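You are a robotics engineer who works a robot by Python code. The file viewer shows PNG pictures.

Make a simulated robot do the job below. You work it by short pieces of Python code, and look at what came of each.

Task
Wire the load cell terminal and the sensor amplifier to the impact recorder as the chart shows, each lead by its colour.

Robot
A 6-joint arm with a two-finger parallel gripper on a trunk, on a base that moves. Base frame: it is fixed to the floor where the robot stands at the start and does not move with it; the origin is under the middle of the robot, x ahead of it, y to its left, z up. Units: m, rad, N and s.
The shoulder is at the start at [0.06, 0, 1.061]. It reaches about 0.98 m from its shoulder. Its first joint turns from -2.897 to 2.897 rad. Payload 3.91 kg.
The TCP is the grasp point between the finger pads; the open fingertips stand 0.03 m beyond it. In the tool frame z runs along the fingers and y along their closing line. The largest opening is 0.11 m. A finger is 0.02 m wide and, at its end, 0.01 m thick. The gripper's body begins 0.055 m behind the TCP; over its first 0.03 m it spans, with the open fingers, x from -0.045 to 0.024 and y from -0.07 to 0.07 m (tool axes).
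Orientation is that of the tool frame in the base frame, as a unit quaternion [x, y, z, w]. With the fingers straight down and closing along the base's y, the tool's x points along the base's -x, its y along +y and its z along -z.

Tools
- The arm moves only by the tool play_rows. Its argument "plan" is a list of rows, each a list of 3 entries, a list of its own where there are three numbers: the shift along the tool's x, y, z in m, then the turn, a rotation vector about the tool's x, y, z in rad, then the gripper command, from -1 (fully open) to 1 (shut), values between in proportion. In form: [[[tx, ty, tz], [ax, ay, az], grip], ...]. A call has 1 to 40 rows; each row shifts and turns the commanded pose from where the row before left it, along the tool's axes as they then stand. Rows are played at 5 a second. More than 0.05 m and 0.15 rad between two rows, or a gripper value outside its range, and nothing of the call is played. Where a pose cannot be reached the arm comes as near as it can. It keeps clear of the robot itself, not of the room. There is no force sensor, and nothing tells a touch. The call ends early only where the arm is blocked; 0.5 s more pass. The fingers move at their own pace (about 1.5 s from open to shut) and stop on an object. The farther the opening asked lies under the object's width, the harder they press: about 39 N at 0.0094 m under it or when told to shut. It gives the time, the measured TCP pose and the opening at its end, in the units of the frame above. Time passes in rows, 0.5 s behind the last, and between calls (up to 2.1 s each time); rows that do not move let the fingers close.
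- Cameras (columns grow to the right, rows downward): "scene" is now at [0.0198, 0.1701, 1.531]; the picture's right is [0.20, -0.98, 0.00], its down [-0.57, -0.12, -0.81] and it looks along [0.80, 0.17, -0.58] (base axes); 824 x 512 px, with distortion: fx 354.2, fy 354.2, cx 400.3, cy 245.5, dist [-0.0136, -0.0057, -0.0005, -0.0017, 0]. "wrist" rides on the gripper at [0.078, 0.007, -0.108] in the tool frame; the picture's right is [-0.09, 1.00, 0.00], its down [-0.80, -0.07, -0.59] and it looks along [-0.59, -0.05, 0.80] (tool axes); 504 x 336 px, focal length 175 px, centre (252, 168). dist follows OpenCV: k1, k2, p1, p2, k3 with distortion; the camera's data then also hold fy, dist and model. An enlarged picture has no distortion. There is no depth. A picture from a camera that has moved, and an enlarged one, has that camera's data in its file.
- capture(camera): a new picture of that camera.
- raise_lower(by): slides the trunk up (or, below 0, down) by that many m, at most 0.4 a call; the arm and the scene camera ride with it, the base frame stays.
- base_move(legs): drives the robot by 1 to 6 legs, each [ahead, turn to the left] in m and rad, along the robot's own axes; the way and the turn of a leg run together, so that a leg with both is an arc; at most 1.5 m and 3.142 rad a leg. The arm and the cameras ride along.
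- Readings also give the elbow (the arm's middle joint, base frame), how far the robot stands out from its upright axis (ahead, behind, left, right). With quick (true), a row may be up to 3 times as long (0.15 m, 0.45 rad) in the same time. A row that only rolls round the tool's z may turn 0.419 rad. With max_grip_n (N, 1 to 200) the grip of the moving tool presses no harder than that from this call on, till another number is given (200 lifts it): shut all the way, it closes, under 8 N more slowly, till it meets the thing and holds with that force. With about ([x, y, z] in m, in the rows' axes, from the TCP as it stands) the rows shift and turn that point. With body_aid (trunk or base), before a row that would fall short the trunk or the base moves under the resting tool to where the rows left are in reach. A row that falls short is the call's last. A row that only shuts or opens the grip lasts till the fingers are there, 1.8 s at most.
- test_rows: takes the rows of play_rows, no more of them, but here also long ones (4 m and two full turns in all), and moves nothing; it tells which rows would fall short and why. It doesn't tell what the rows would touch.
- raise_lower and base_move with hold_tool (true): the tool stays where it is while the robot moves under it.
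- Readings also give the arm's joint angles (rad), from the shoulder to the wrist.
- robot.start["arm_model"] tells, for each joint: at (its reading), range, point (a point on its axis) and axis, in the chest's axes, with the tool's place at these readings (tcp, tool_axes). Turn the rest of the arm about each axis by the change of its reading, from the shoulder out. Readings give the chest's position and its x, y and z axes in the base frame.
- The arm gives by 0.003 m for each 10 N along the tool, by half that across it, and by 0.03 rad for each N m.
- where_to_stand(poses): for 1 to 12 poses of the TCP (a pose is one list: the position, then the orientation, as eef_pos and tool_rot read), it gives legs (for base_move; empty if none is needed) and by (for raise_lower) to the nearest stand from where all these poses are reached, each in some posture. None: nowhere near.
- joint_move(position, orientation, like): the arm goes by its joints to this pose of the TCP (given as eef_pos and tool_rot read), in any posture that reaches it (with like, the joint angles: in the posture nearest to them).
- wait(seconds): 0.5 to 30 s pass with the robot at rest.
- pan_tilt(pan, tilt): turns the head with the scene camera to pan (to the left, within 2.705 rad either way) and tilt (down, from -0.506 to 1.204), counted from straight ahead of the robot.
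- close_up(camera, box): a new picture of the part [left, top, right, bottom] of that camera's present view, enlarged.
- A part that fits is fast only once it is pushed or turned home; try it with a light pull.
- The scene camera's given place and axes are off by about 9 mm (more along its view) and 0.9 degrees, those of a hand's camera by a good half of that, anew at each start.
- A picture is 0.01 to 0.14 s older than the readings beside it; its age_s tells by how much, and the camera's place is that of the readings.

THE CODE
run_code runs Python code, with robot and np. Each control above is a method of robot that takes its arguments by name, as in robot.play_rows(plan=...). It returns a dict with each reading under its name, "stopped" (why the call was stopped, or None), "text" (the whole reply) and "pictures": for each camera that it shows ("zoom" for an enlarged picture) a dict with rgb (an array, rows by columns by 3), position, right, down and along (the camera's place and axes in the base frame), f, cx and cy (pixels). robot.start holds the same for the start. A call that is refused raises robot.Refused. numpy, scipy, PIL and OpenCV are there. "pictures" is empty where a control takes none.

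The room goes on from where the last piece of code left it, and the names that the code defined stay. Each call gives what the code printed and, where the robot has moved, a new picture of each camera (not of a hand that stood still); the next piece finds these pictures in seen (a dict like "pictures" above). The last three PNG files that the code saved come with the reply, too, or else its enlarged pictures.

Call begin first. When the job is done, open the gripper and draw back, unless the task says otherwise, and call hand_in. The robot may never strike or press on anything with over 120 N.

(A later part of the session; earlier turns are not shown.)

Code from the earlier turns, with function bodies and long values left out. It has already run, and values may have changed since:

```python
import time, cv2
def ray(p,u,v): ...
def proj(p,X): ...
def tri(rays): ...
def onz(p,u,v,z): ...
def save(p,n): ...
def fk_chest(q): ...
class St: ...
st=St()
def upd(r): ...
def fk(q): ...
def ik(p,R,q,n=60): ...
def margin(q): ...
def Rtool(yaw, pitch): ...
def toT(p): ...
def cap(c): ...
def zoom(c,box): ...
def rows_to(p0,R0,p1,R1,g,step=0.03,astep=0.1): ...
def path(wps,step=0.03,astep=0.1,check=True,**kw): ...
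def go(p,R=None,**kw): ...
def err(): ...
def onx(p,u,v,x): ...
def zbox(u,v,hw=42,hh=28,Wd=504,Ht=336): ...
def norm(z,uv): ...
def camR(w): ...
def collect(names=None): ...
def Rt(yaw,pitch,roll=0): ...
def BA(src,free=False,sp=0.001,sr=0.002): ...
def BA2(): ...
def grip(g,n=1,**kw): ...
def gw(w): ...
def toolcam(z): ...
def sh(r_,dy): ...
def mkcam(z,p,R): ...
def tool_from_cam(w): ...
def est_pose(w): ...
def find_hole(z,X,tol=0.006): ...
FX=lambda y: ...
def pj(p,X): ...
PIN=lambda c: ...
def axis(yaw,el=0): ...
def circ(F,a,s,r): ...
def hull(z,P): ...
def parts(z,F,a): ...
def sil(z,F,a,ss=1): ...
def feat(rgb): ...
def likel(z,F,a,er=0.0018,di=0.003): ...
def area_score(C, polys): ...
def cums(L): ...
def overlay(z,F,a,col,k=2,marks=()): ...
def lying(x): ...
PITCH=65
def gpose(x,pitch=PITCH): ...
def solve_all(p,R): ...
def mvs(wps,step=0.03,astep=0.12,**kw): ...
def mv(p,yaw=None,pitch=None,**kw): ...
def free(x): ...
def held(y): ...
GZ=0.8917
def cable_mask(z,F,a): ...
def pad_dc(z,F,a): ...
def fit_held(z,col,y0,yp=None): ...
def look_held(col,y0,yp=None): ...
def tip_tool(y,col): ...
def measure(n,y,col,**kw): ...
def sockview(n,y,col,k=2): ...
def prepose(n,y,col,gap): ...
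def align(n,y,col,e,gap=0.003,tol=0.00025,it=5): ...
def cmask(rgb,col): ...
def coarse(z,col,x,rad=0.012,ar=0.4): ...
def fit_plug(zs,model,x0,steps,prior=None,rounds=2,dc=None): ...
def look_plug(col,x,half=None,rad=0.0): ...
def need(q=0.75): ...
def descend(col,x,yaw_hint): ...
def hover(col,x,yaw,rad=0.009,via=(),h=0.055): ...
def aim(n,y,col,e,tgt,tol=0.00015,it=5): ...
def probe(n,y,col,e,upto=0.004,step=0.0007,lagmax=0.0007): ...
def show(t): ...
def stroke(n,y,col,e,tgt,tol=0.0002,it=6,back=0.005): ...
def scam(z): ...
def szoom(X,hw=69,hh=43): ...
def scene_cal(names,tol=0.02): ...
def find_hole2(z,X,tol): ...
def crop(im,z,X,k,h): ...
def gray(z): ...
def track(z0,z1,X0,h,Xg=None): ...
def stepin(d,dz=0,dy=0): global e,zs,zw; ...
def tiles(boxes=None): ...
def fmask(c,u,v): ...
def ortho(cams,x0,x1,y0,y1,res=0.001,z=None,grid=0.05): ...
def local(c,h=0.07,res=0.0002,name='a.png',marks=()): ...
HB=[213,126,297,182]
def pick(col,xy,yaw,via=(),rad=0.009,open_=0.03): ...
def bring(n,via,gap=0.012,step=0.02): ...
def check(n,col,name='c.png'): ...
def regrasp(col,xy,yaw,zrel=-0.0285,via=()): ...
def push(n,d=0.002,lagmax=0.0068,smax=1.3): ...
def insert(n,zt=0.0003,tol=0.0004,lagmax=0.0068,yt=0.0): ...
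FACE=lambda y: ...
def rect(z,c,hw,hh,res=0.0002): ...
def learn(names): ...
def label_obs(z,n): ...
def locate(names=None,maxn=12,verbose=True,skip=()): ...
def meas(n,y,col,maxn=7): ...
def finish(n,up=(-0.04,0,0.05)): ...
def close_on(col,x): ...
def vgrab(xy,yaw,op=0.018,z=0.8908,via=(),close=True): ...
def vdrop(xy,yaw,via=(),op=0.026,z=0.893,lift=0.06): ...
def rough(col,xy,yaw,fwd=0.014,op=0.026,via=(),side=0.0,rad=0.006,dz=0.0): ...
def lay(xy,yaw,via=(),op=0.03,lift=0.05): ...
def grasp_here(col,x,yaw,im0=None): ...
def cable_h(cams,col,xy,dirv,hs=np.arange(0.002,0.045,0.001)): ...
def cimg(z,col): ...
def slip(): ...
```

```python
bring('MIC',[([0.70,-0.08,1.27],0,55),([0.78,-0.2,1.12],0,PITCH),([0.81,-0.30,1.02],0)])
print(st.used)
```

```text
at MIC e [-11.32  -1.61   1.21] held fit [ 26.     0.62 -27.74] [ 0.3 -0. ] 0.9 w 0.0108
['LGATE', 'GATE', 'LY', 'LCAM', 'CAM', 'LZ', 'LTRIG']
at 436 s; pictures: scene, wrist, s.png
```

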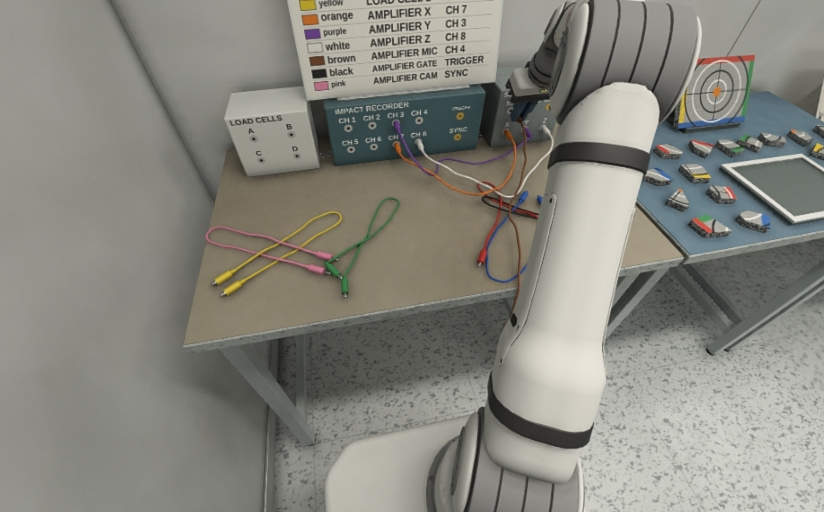

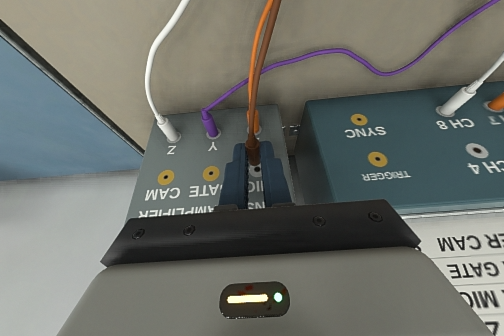

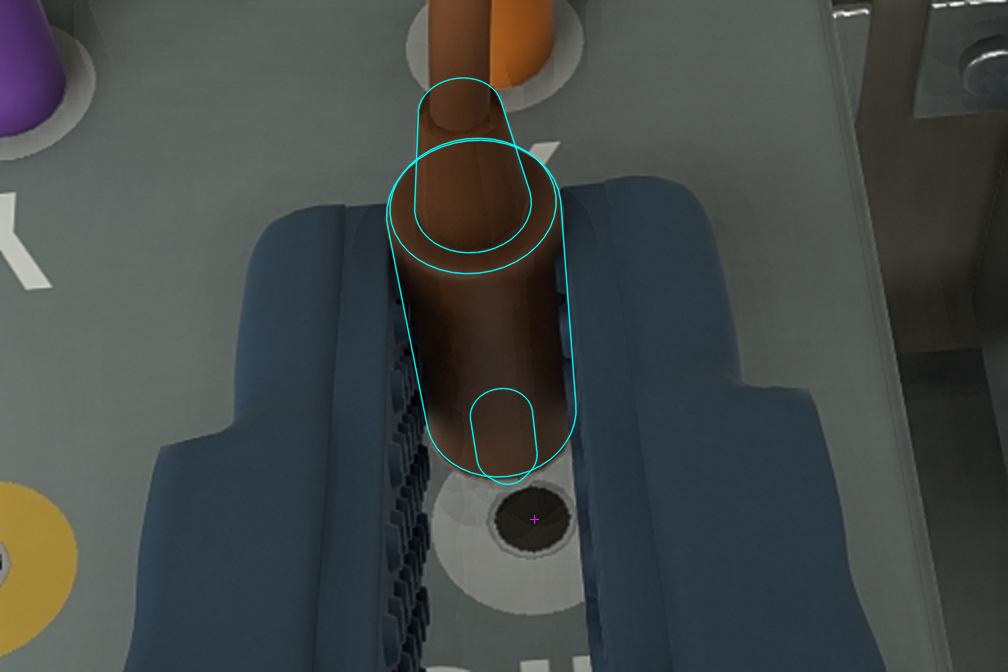

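```python
ok=insert('MIC',zt=0.0002); print(ok)
if ok:
    finish('MIC')
    st.g=-1
    mvs([([0.76,-0.28,1.06],0,75),([0.64,-0.23,1.03],0,106)])
    TT=tiles([[a,b,a+144,b+96] for a in(110,250) for b in(0,60,120)])
    for t in TT: t['wrist']=False
    save(ortho(TT,0.44,0.76,-0.42,-0.05,0.0003,grid=0.02),'a.png')
```

```text
stroke [-2.35  0.27  0.13]
   e [ 0.34  0.03 -0.08] lag 1.31 slip [-0.   -0.12] 0.99
   e [ 1.86  0.06 -0.05] lag 1.79 slip [-0.01 -0.11] 0.99
   e [ 2.64  0.03 -0.05] lag 3.01 slip [ 0.   -0.17] 0.99
   e [ 3.37  0.02 -0.06] lag 4.29 slip [ 0.01 -0.12] 0.99
   e [ 6.03  0.02 -0.01] lag 3.62 slip [ 0.02 -0.16] 0.99
   e [8.06 0.04 0.04] lag 3.59 slip [ 0.02 -0.12] 0.99
   e [8.11 0.06 0.04] lag 5.54 slip [ 0.01 -0.13] 0.99
True
pull moved [-0.06 -0.02  0.15]
MIC brown seated fit: gap mm -0.52 tilt [2.1 0.3] q 0.93
at 451 s; pictures: scene, wrist, s.png, c.png, a.png
```

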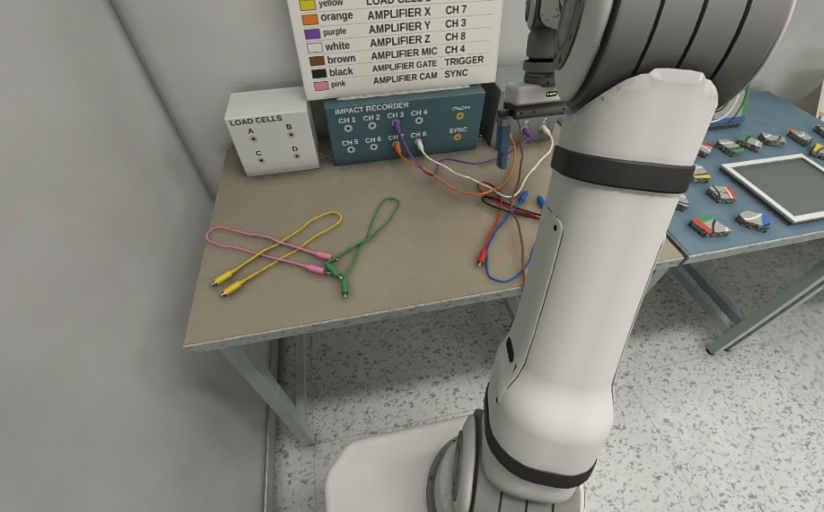

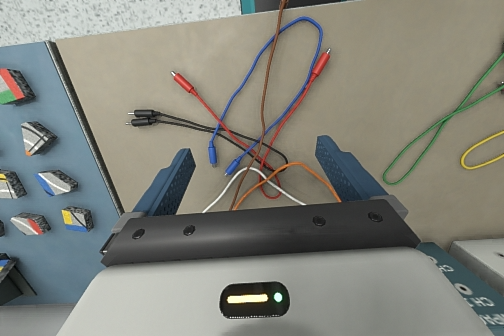

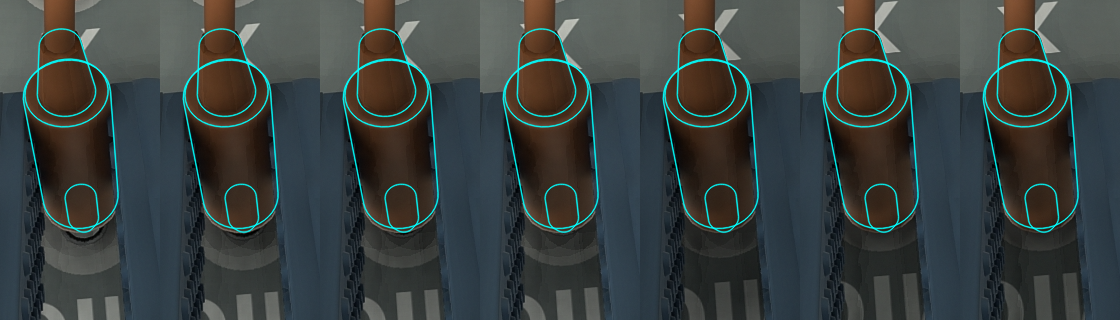

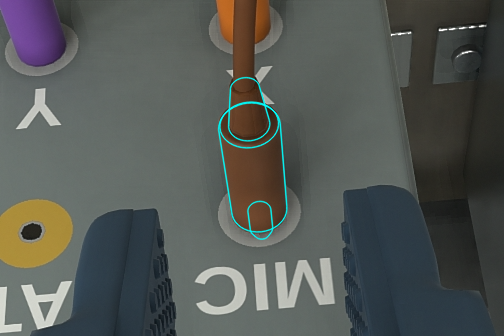

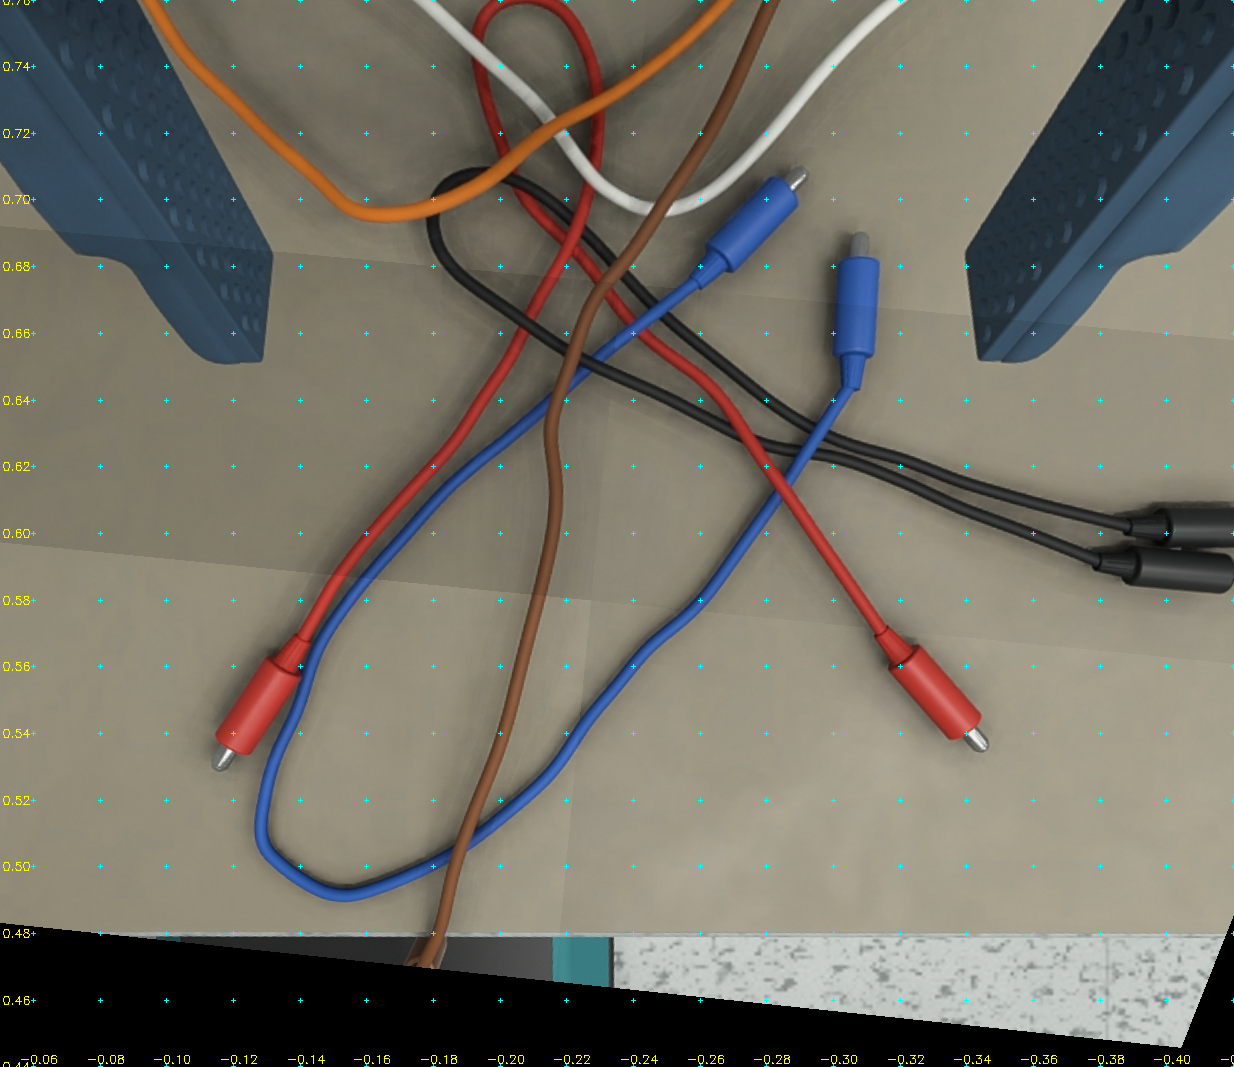

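```python
vgrab((0.565,-0.208),-14,op=0.022,via=[([0.58,-0.21,0.98],-14,90)])
mvs([([0.565,-0.205,0.96],),([0.575,-0.195,1.04],),([0.62,-0.16,1.115],-25)],step=0.015)
upd(robot.wait(seconds=1.5))
save(zoom('scene',[380,130,620,310]),'a.png')
```

```text
down at [ 0.5666 -0.2085  0.8895]
w 0.0029
at 461 s; pictures: scene, wrist, d.png, a.png
```

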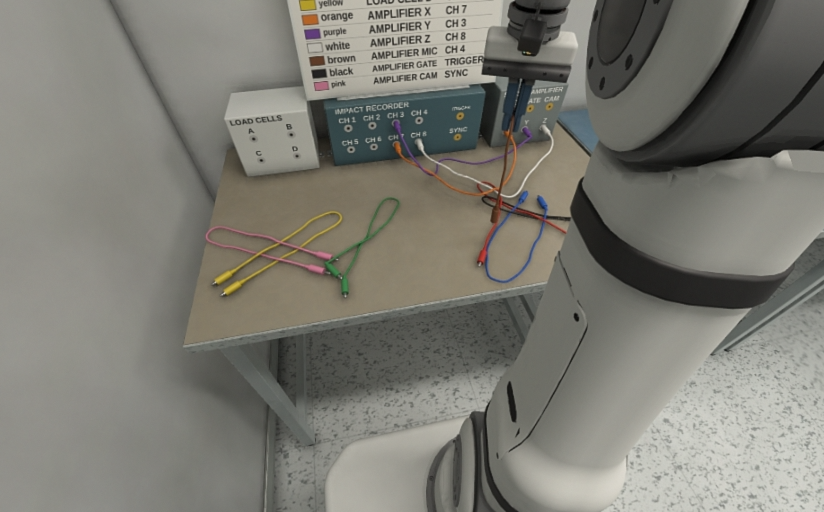

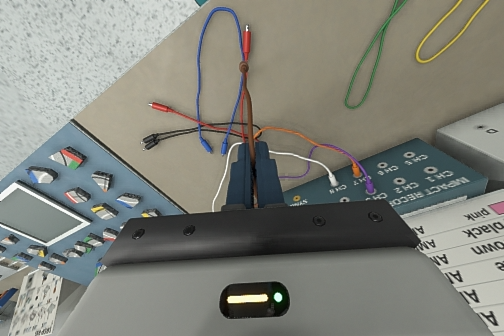

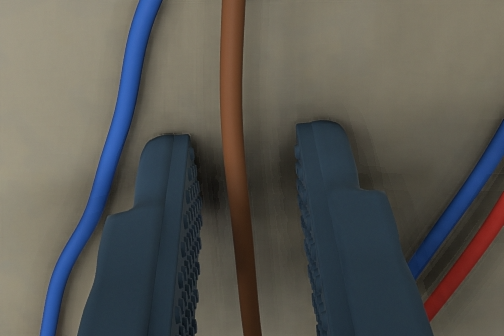

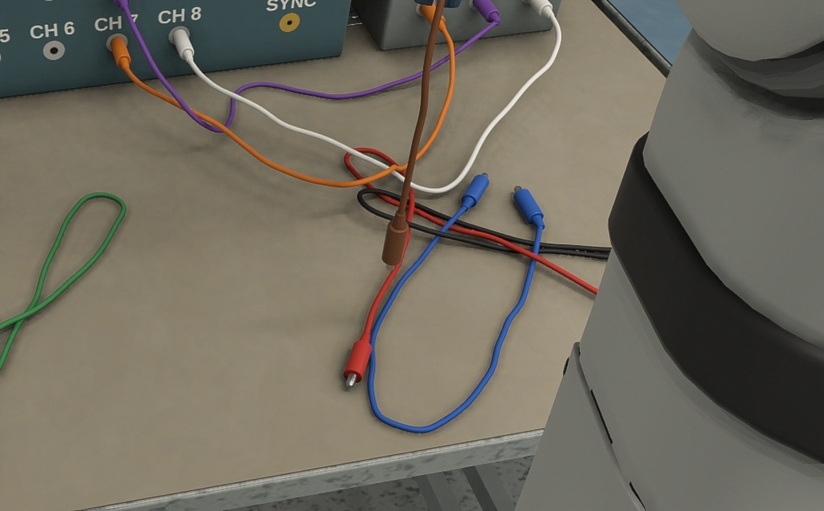

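```python
mvs([([0.68,-0.075,1.105],-20),([0.69,-0.07,1.06],-20),([0.745,-0.085,0.95],-20)],step=0.012)
grip(gw(0.03)); mv(st.pc+[0,0,0.06],step=0.02); upd(robot.wait(seconds=1))
st.g=-1; mv([0.68,-0.02,1.03],0,103)
local([0.64,0.0],h=0.15,res=0.0004)
```

```text
at 471 s; pictures: scene, wrist, a.png
```

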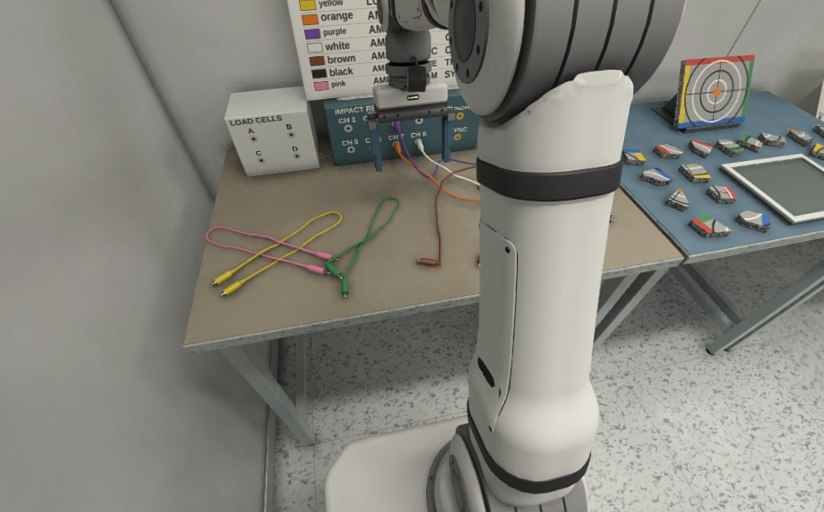

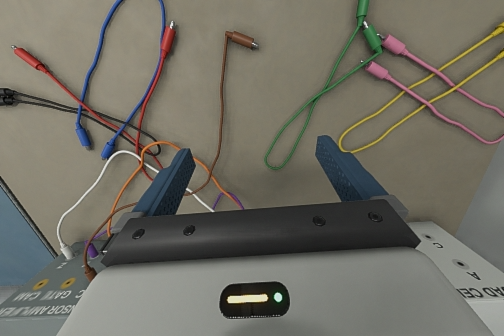

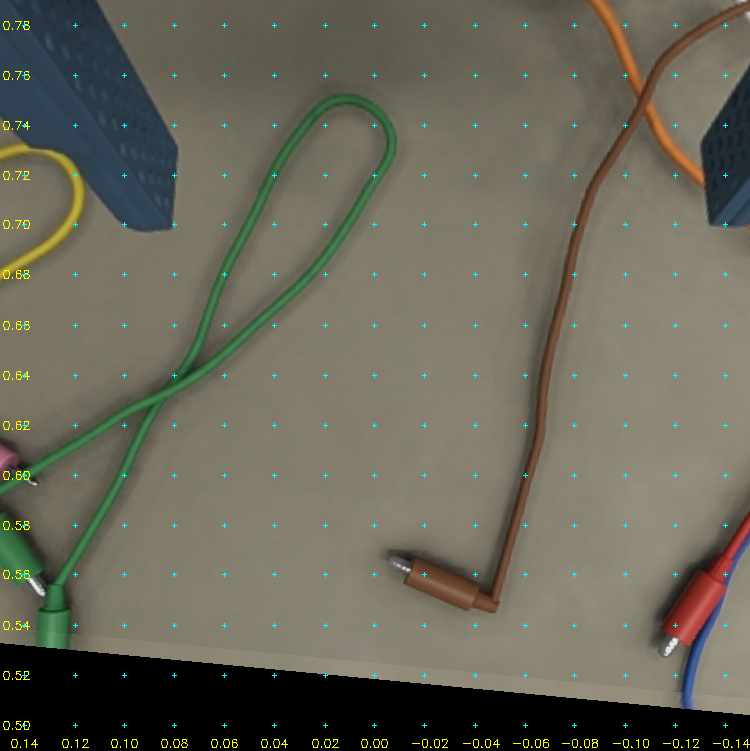

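```python
pick('brown',(0.556,-0.027),69,via=[([0.6,-0.03,1.0],50,80)])
bring('CH4',[(st.pc+[0.01,0,0.05],),([0.66,-0.06,1.08],30),([0.78,-0.09,1.13],0),([0.81,-0.09,1.02],0)])
```

```text
brown fit [ 0.5576 -0.0276] 66.5 q 0.94 tool z 0.9472 bias [-0.2 -3.3  0.5]
brown fit [ 0.5573 -0.0285] 66.6 q 0.93 tool z 0.9067 bias [ 0.6 -3.8 -0.5]
brown fit [ 0.557  -0.0275] 66.7 q 0.95 tool z 0.8918 bias [-0.1 -2.6  0.3]
before closing [ 25.88  -0.11 -27.88] dyaw -0.1
w 0.0111
held fit [ 25.51   0.67 -27.43] [1.3 0.2] 0.89
at CH4 e [-11.65  -2.2    0.66] held fit [ 25.61   0.62 -27.64] [0.4 0.1] 0.91 w 0.0111
at 483 s; pictures: scene, wrist, d.png, s.png
```

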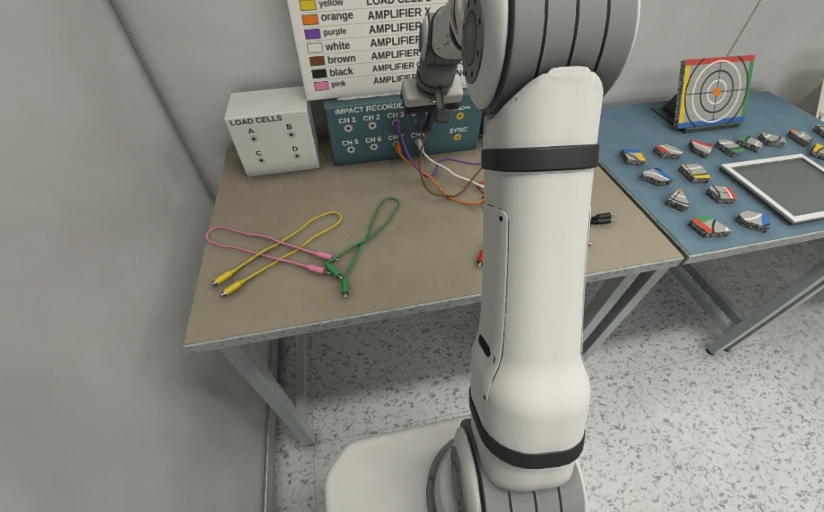

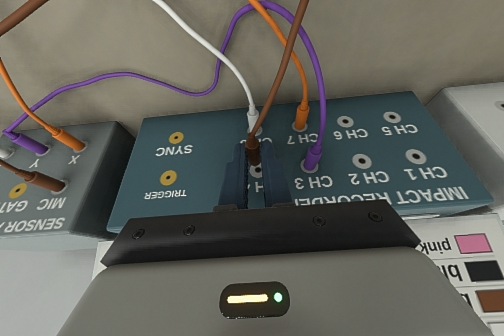

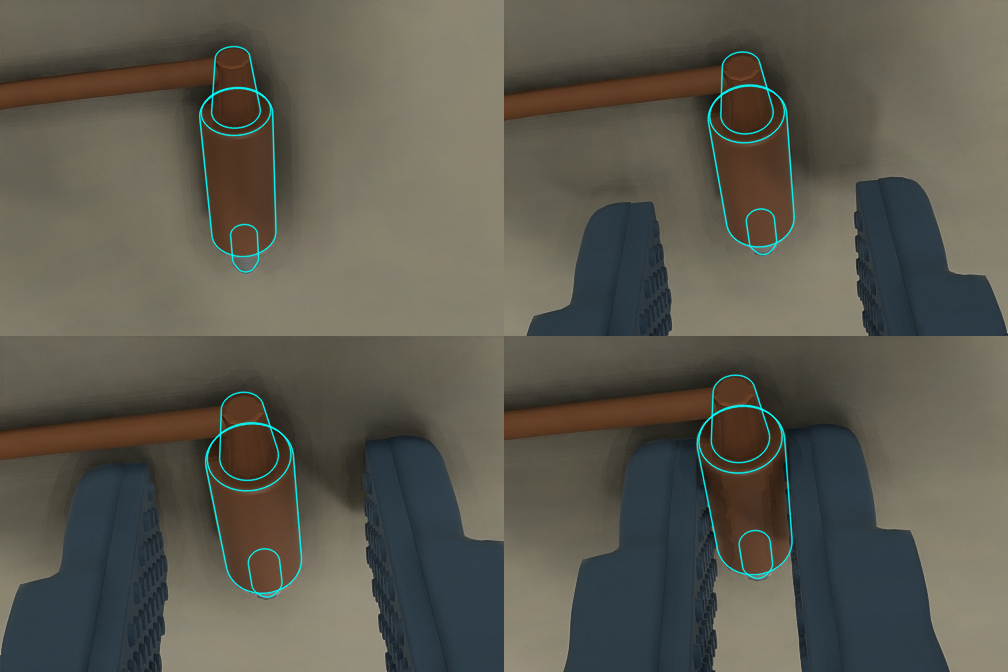

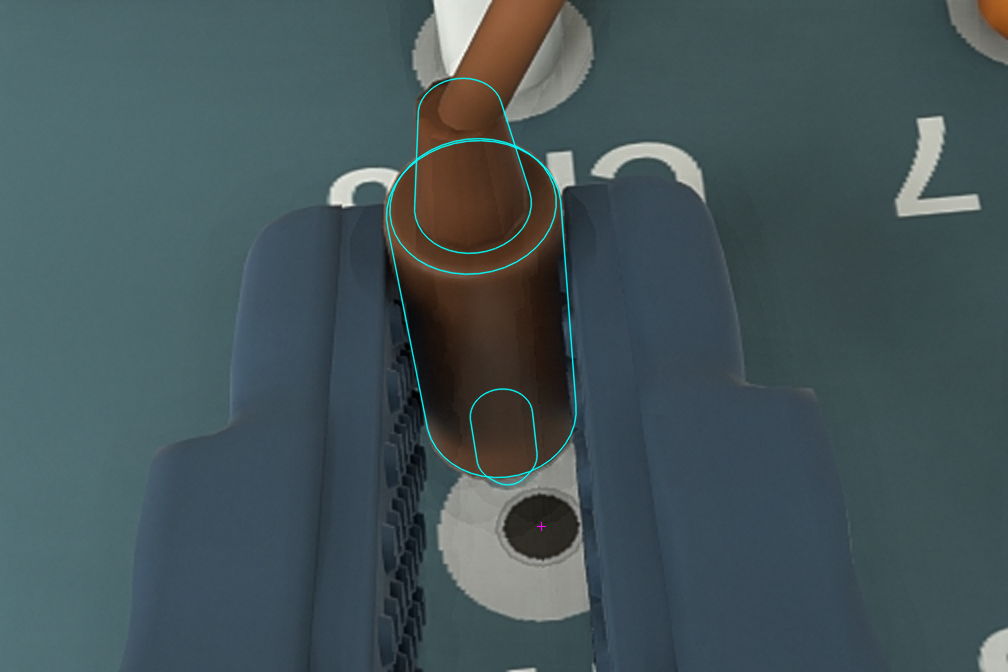

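```python
ok=insert('CH4',zt=0.0001); print(ok)
if ok:
    finish('CH4')
    st.g=-1
    mvs([([0.76,-0.05,1.06],0,75),([0.66,0.2,1.02],0,106)])
    TT=tiles([[a,b,a+144,b+96] for a in(110,250) for b in(0,60,120)])
    for t in TT: t['wrist']=False
    save(ortho(TT,0.48,0.76,0.05,0.40,0.0003,grid=0.02),'a.png')
```

```text
stroke [-2.16 -0.44  0.29]
   stroke [-2.53 -0.08 -0.14]
   e [ 0.99 -0.05  0.08] lag 0.48 slip [ 0.03 -0.01] 0.99
   e [ 2.3  -0.02  0.06] lag 1.17 slip [ 0.02 -0.02] 0.99
   e [ 3.54 -0.05  0.05] lag 1.93 slip [0.02 0.01] 0.99
   e [ 4.47 -0.03  0.03] lag 3.0 slip [ 0.03 -0.03] 0.99
   e [ 5.22 -0.06  0.05] lag 4.25 slip [ 0.03 -0.02] 0.99
   e [ 8.53 -0.05  0.03] lag 2.94 slip [ 0.02 -0.03] 0.99
   e [ 9.22 -0.03  0.02] lag 4.25 slip [ 0.04 -0.02] 0.99
   e [ 9.25 -0.01 -0.01] lag 6.22 slip [ 0.03 -0.01] 0.99
True
pull moved [ 0.01 -0.01  0.07]
CH4 brown seated fit: gap mm -0.67 tilt [0.3 0.2] q 0.93
at 499 s; pictures: scene, wrist, s.png, c.png, a.png
```

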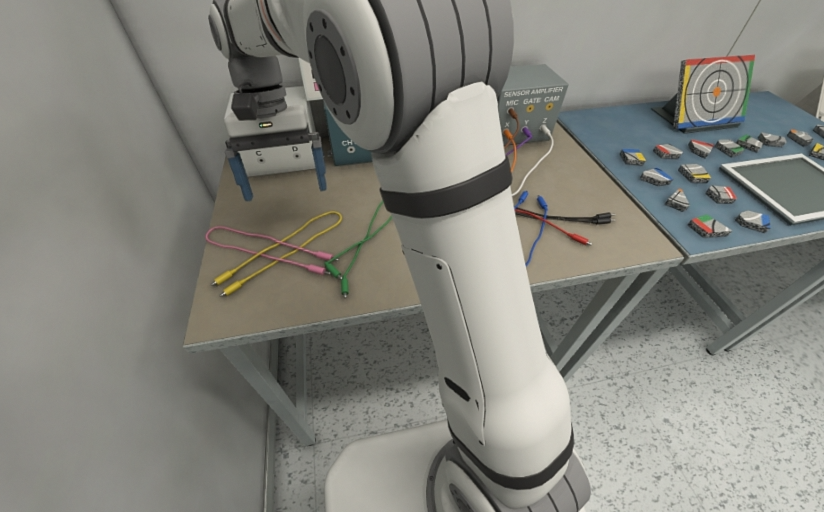

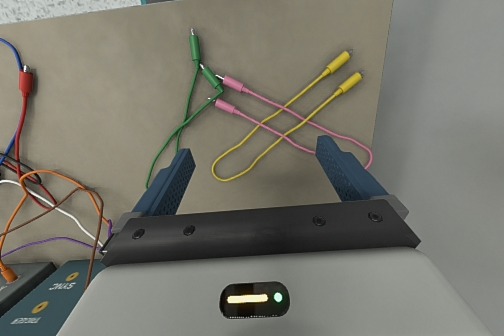

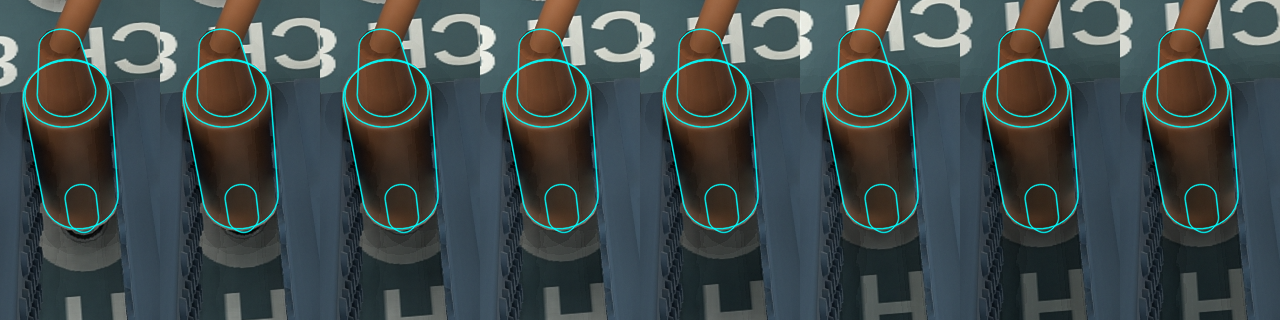

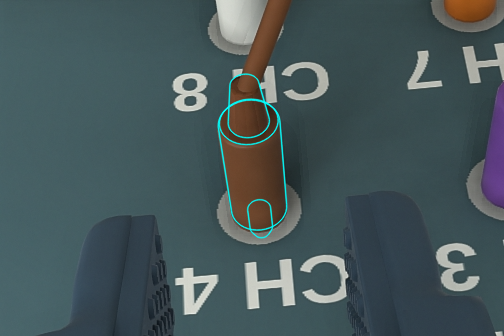

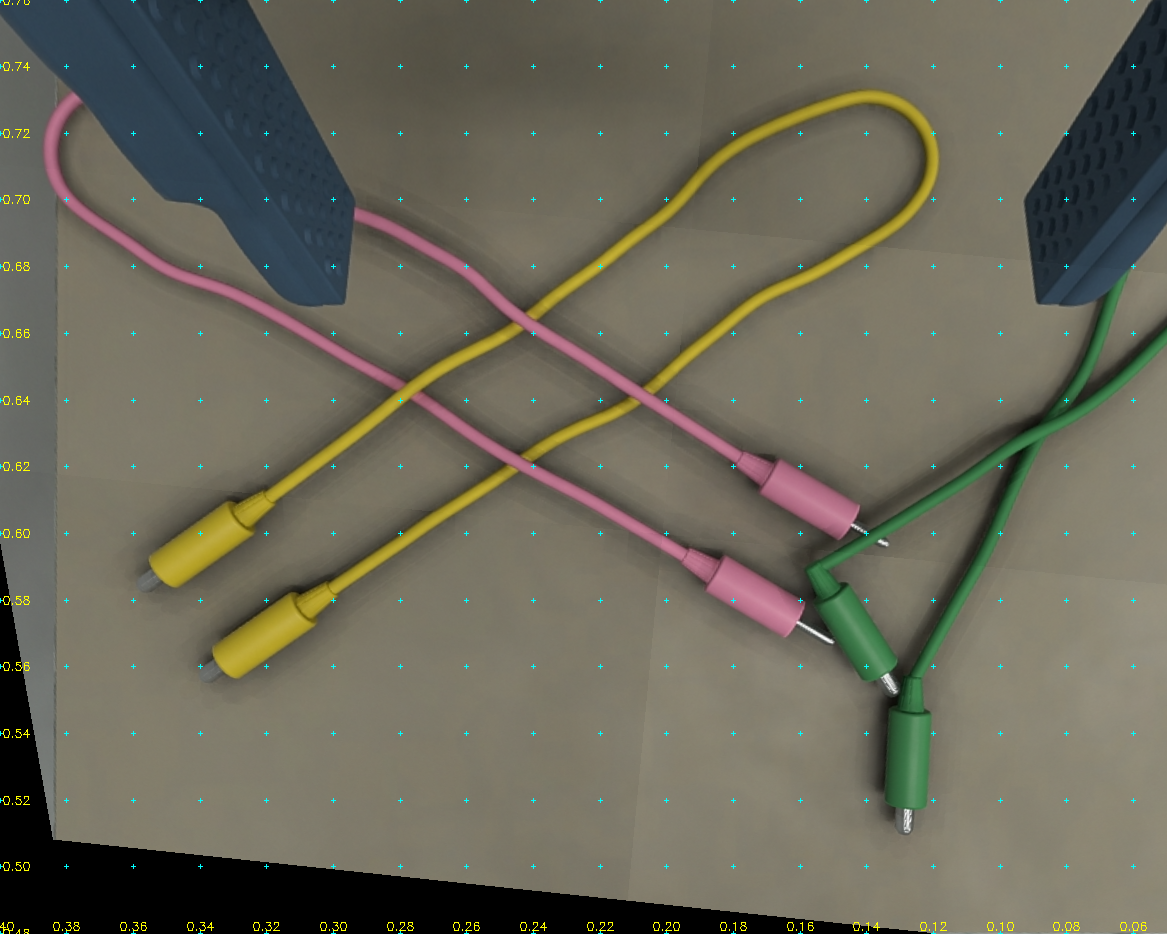

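```python
st.g=gw(0.022)
mvs([([0.66,0.04,0.97],-42,90)])
local([0.66,0.04],h=0.06,marks=[(0.665,0.033)],name='b.png')
```

```text
at 501 s; pictures: scene, wrist, b.png
```

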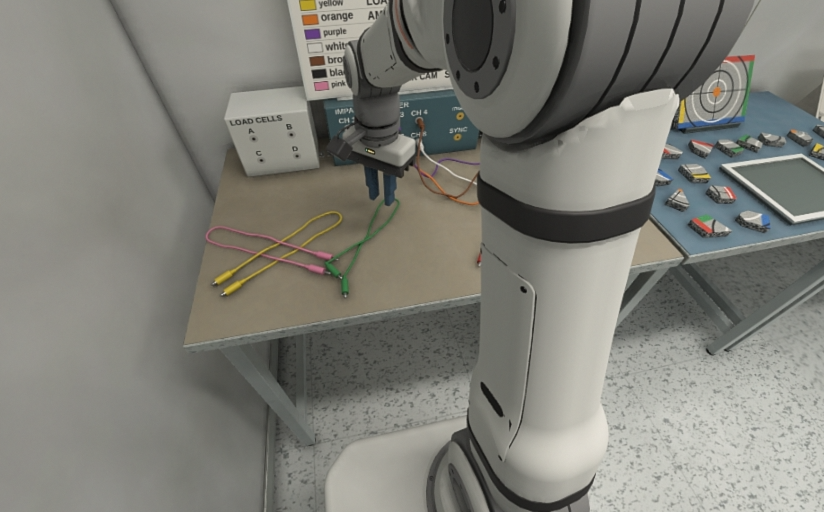

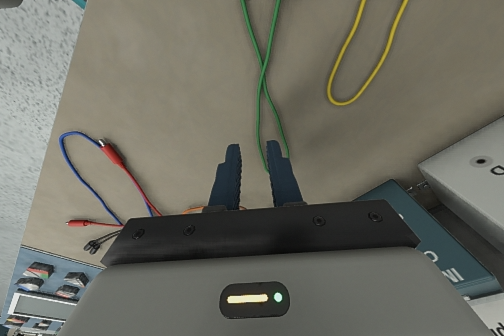

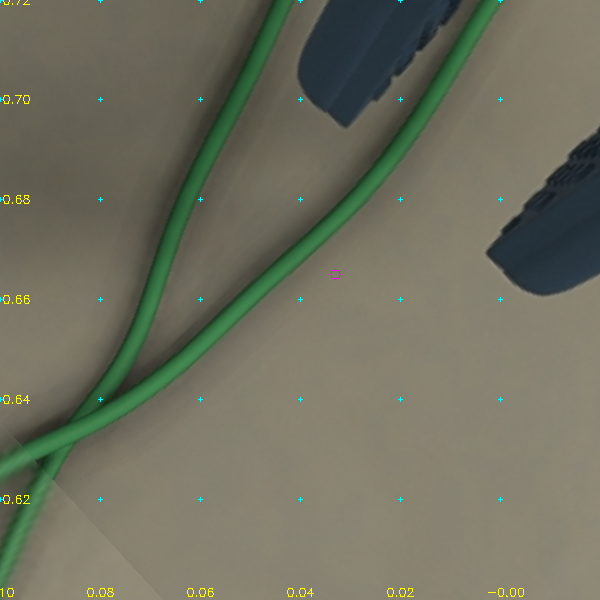

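```python
vgrab((0.677,0.032),-46,op=0.018)
mvs([(st.pc+[0,0,0.05],),([0.68,0.015,1.01],-35),([0.69,-0.02,1.01],-20)],step=0.015)
vdrop((0.715,-0.035),-18,z=0.897,op=0.024)
upd(robot.wait(seconds=1))
st.g=gw(0.03)
x,im=hover('yellow',(0.597,0.337),124,via=[([0.66,0.1,1.0],40,80)])
```

```text
down at [0.6779 0.0317 0.89  ]
w 0.0022
yellow fit [0.5977 0.3377] 125.1 q 0.88 tool z 0.9475 bias [-1.6 -2.7  0.8]
at 517 s; pictures: scene, wrist, d.png
```

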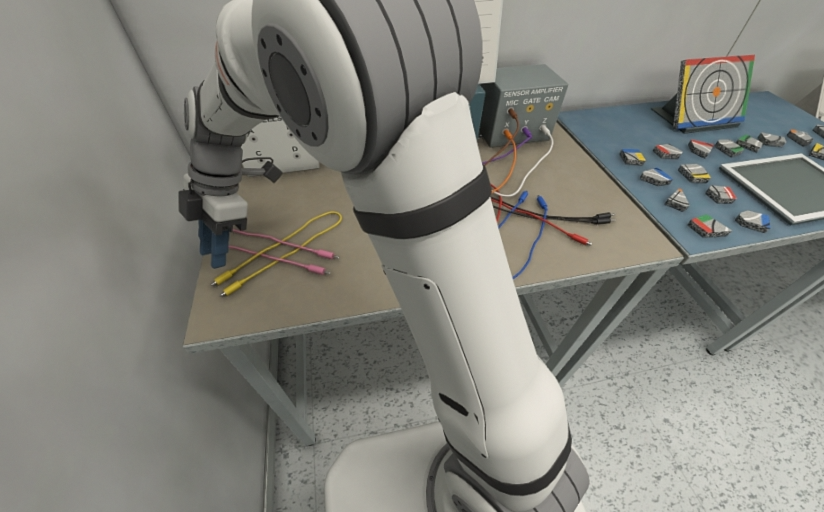

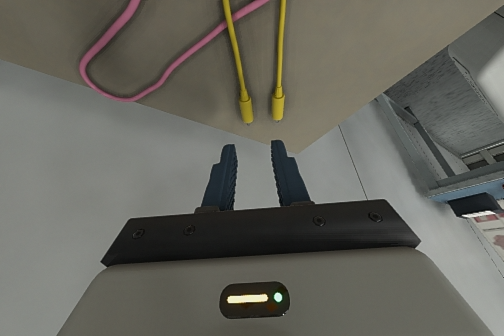

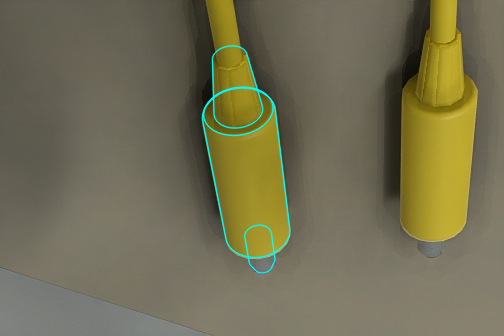

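```python
b=st.pe-st.pc; st.b=b
F,a=lying(x); p=F-a*0.022; p[2]=GZ
mvs([(p+[0,0,0.015]-b,125),(p-b,)],step=0.01); grip(1); print(st.w)
mvs([(st.pc+[0,0,0.025],),([0.645,0.335,0.917],95),(np.array([0.686,0.315,0.915])-b,62),(np.array([0.686,0.315,0.896])-b,62)],step=0.012)
save(zoom('wrist',[162,60,342,180]),'b.png')
grip(gw(0.018),3); mv(st.pc+[0,0,0.05],step=0.015); upd(robot.wait(seconds=1))
st.g=-1
mv([0.68,0.2,1.02],0,104)
local([0.65,0.22],h=0.17,res=0.0004)
```

```text
0.011
at 530 s; pictures: scene, wrist, b.png, a.png
```

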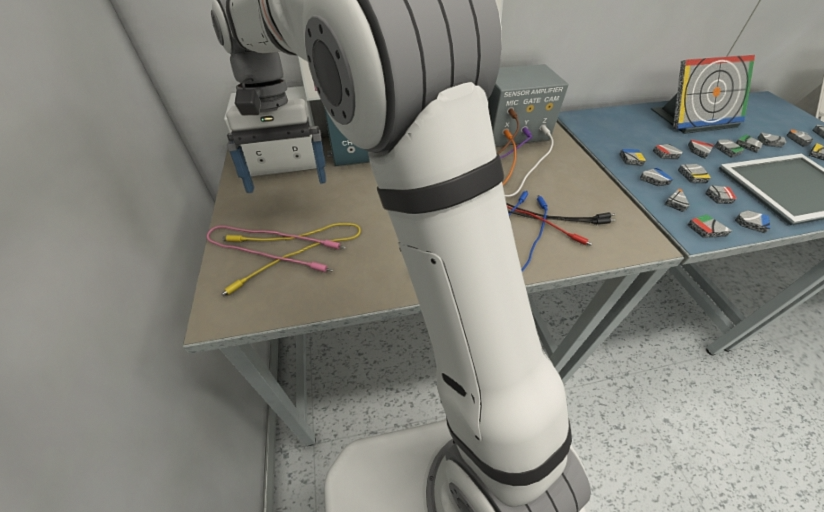

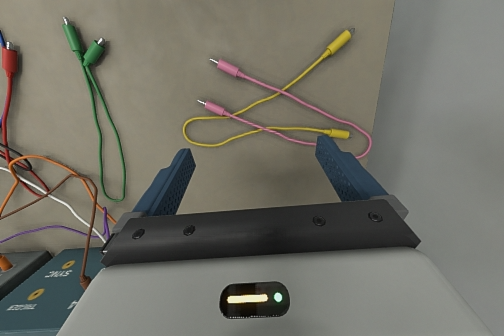

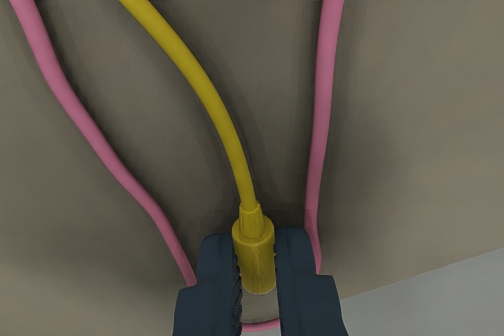

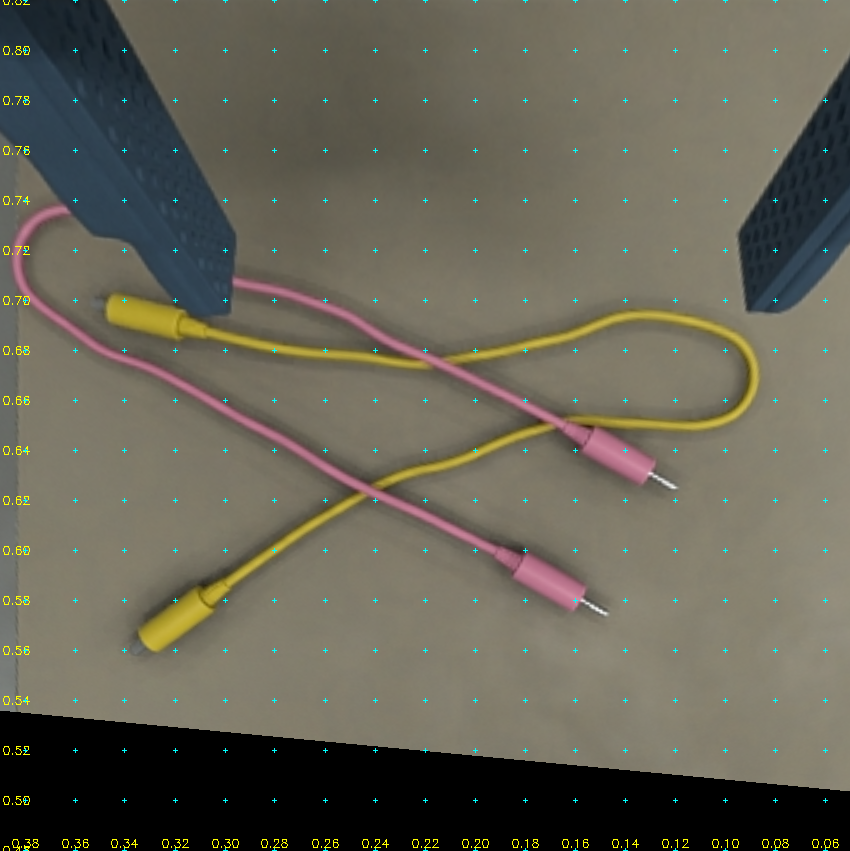

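```python
pick('pink',(0.587,0.171),-119,via=[([0.62,0.18,1.0],-70,80)])
mvs([(st.pc+[0,0.005,0.04],),([0.62,0.25,1.08],-90),([0.66,0.25,1.20],-50,58),([0.72,0.08,1.20],-10,60),([0.79,-0.12,1.08],0,PITCH)],step=0.022)
```

```text
pink fit [0.5889 0.1689] -119.7 q 0.98 tool z 0.9475 bias [ 0.2 -2.6  0.8]
pink fit [0.5888 0.1676] -119.7 q 0.97 tool z 0.9079 bias [-0.4 -4.8  1.1]
pink fit [0.5884 0.1693] -119.7 q 0.97 tool z 0.8917 bias [-1.2 -3.   1.3]
before closing [ 25.72   0.64 -27.86] dyaw -0.2
w 0.0107
held fit [ 26.29   0.53 -26.92] [ 2.8 -0. ] 0.93
at 545 s; pictures: scene, wrist, d.png
```

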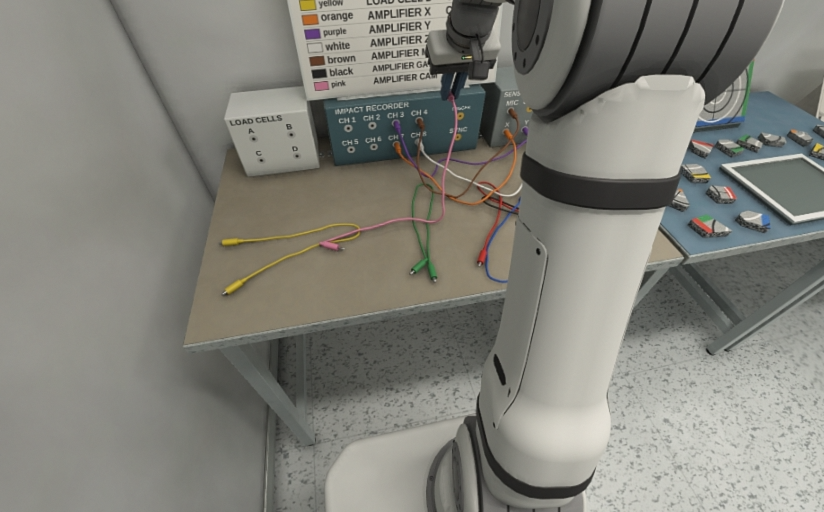

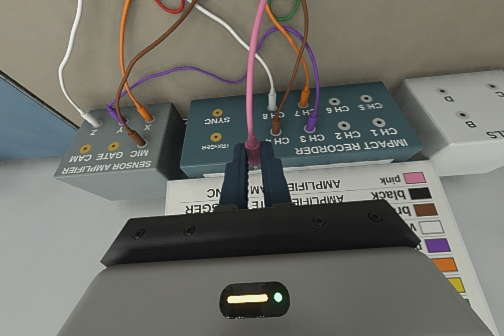

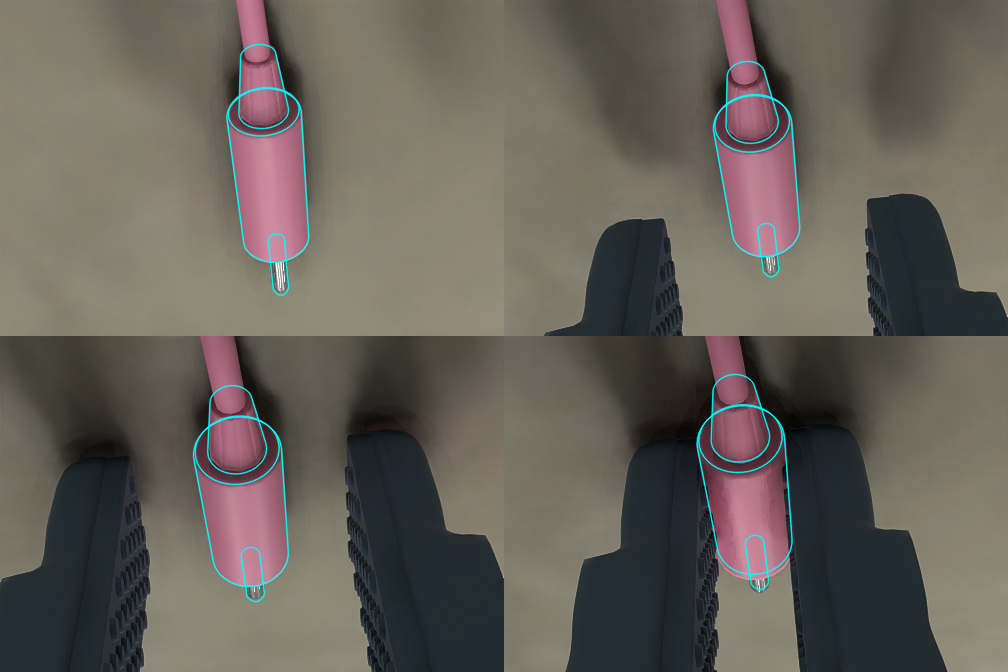

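```python
bring('SYNC',[([0.815,-0.18,1.0],0)],gap=0.014)
print(st.used)
z=toolcam(zoom('wrist',HB))
save(np.hstack([overlay(z,*held(st.y),'pink',3)[60:950,500:950],overlay(z,*held(st.yf),'pink',3)[60:950,500:950],cv2.resize(z['rgb'],None,fx=3,fy=3,interpolation=cv2.INTER_CUBIC)[60:950,500:950]]),'s.png')
```

```text
at SYNC e [-12.08  -3.     0.92] held fit [ 26.35   0.4  -27.42] [ 1.  -0.4] 0.93 w 0.0107
['LCH8', 'LX', 'LCH7', 'LY', 'LCH6', 'CH6', 'LZ']
at 548 s; pictures: scene, wrist, s.png
```

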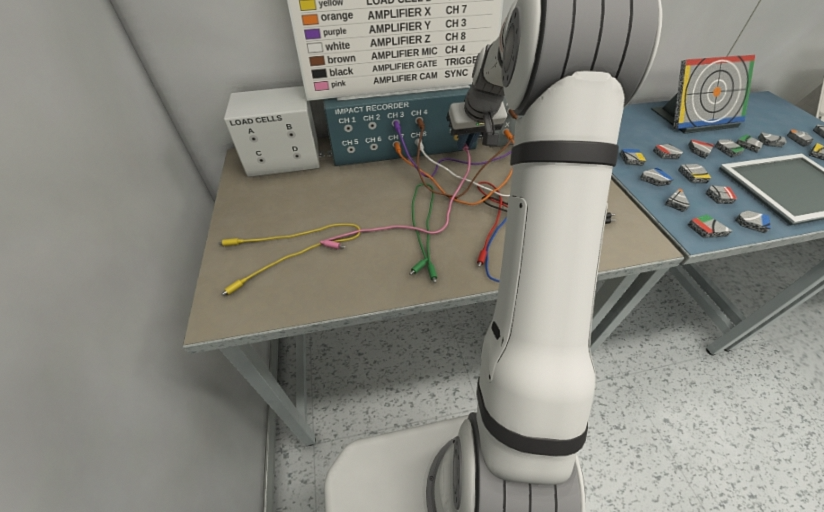

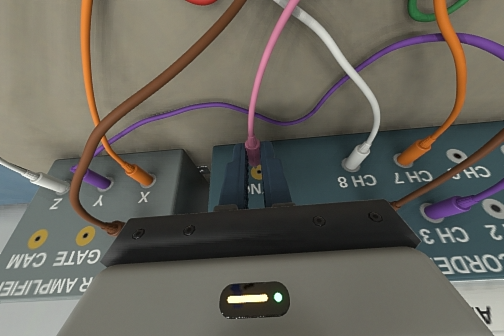

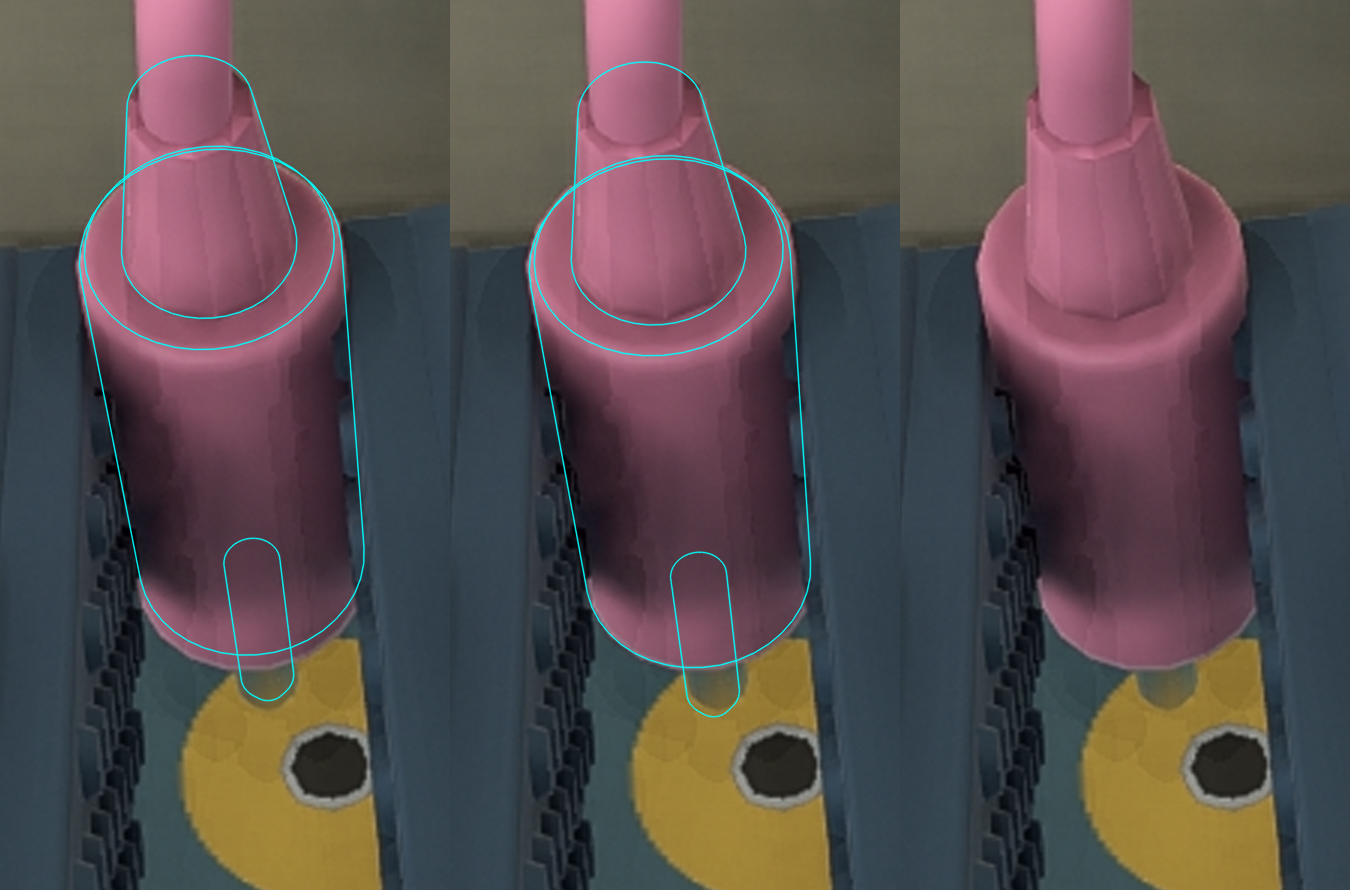

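```python
st.y=(st.y+st.yf)/2; st.y[1]=0.00065; st.y[4]=0
st.e=meas('SYNC',st.y,'pink')
ok=insert('SYNC',zt=0.0001,tol=0.0003); print(ok)
```

```text
stroke [-3.06  0.53  0.65]
   stroke [-2.85  0.55 -0.26]
   stroke [-2.48  0.25 -0.74]
   stroke [-2.01 -0.5   0.62]
   stroke [-3.06 -0.59  0.04]
   stroke [-2.05  0.56 -0.55]
   stroke [-2.51 -0.19  1.1 ]
   stroke [-2.5   0.53 -0.19]
   e [ 1.72 -0.13  0.05] lag -0.22 slip [ 0.01 -0.  ] 1.0
   e [ 3.16  0.05 -0.12] lag 0.34 slip [-0.01 -0.07] 1.0
   e [ 4.34  0.08 -0.13] lag 1.16 slip [ 0.   -0.07] 1.0
   e [ 6.67  0.06 -0.08] lag 0.83 slip [-0.01 -0.08] 1.0
   e [ 7.41  0.07 -0.08] lag 2.09 slip [-0.01 -0.07] 1.0
   e [ 8.46  0.1  -0.1 ] lag 3.03 slip [-0.01 -0.06] 1.0
   e [ 9.21  0.04 -0.11] lag 4.29 slip [ 0.   -0.07] 1.0
   e [12.43  0.06 -0.06] lag 3.07 slip [-0.01 -0.07] 1.0
   e [13.85  0.05 -0.05] lag 3.65 slip [-0.01 -0.08] 1.0
   e [13.89  0.07 -0.05] lag 5.61 slip [-0.01 -0.08] 1.0
True
at 565 s; pictures: scene, wrist, s.png
```

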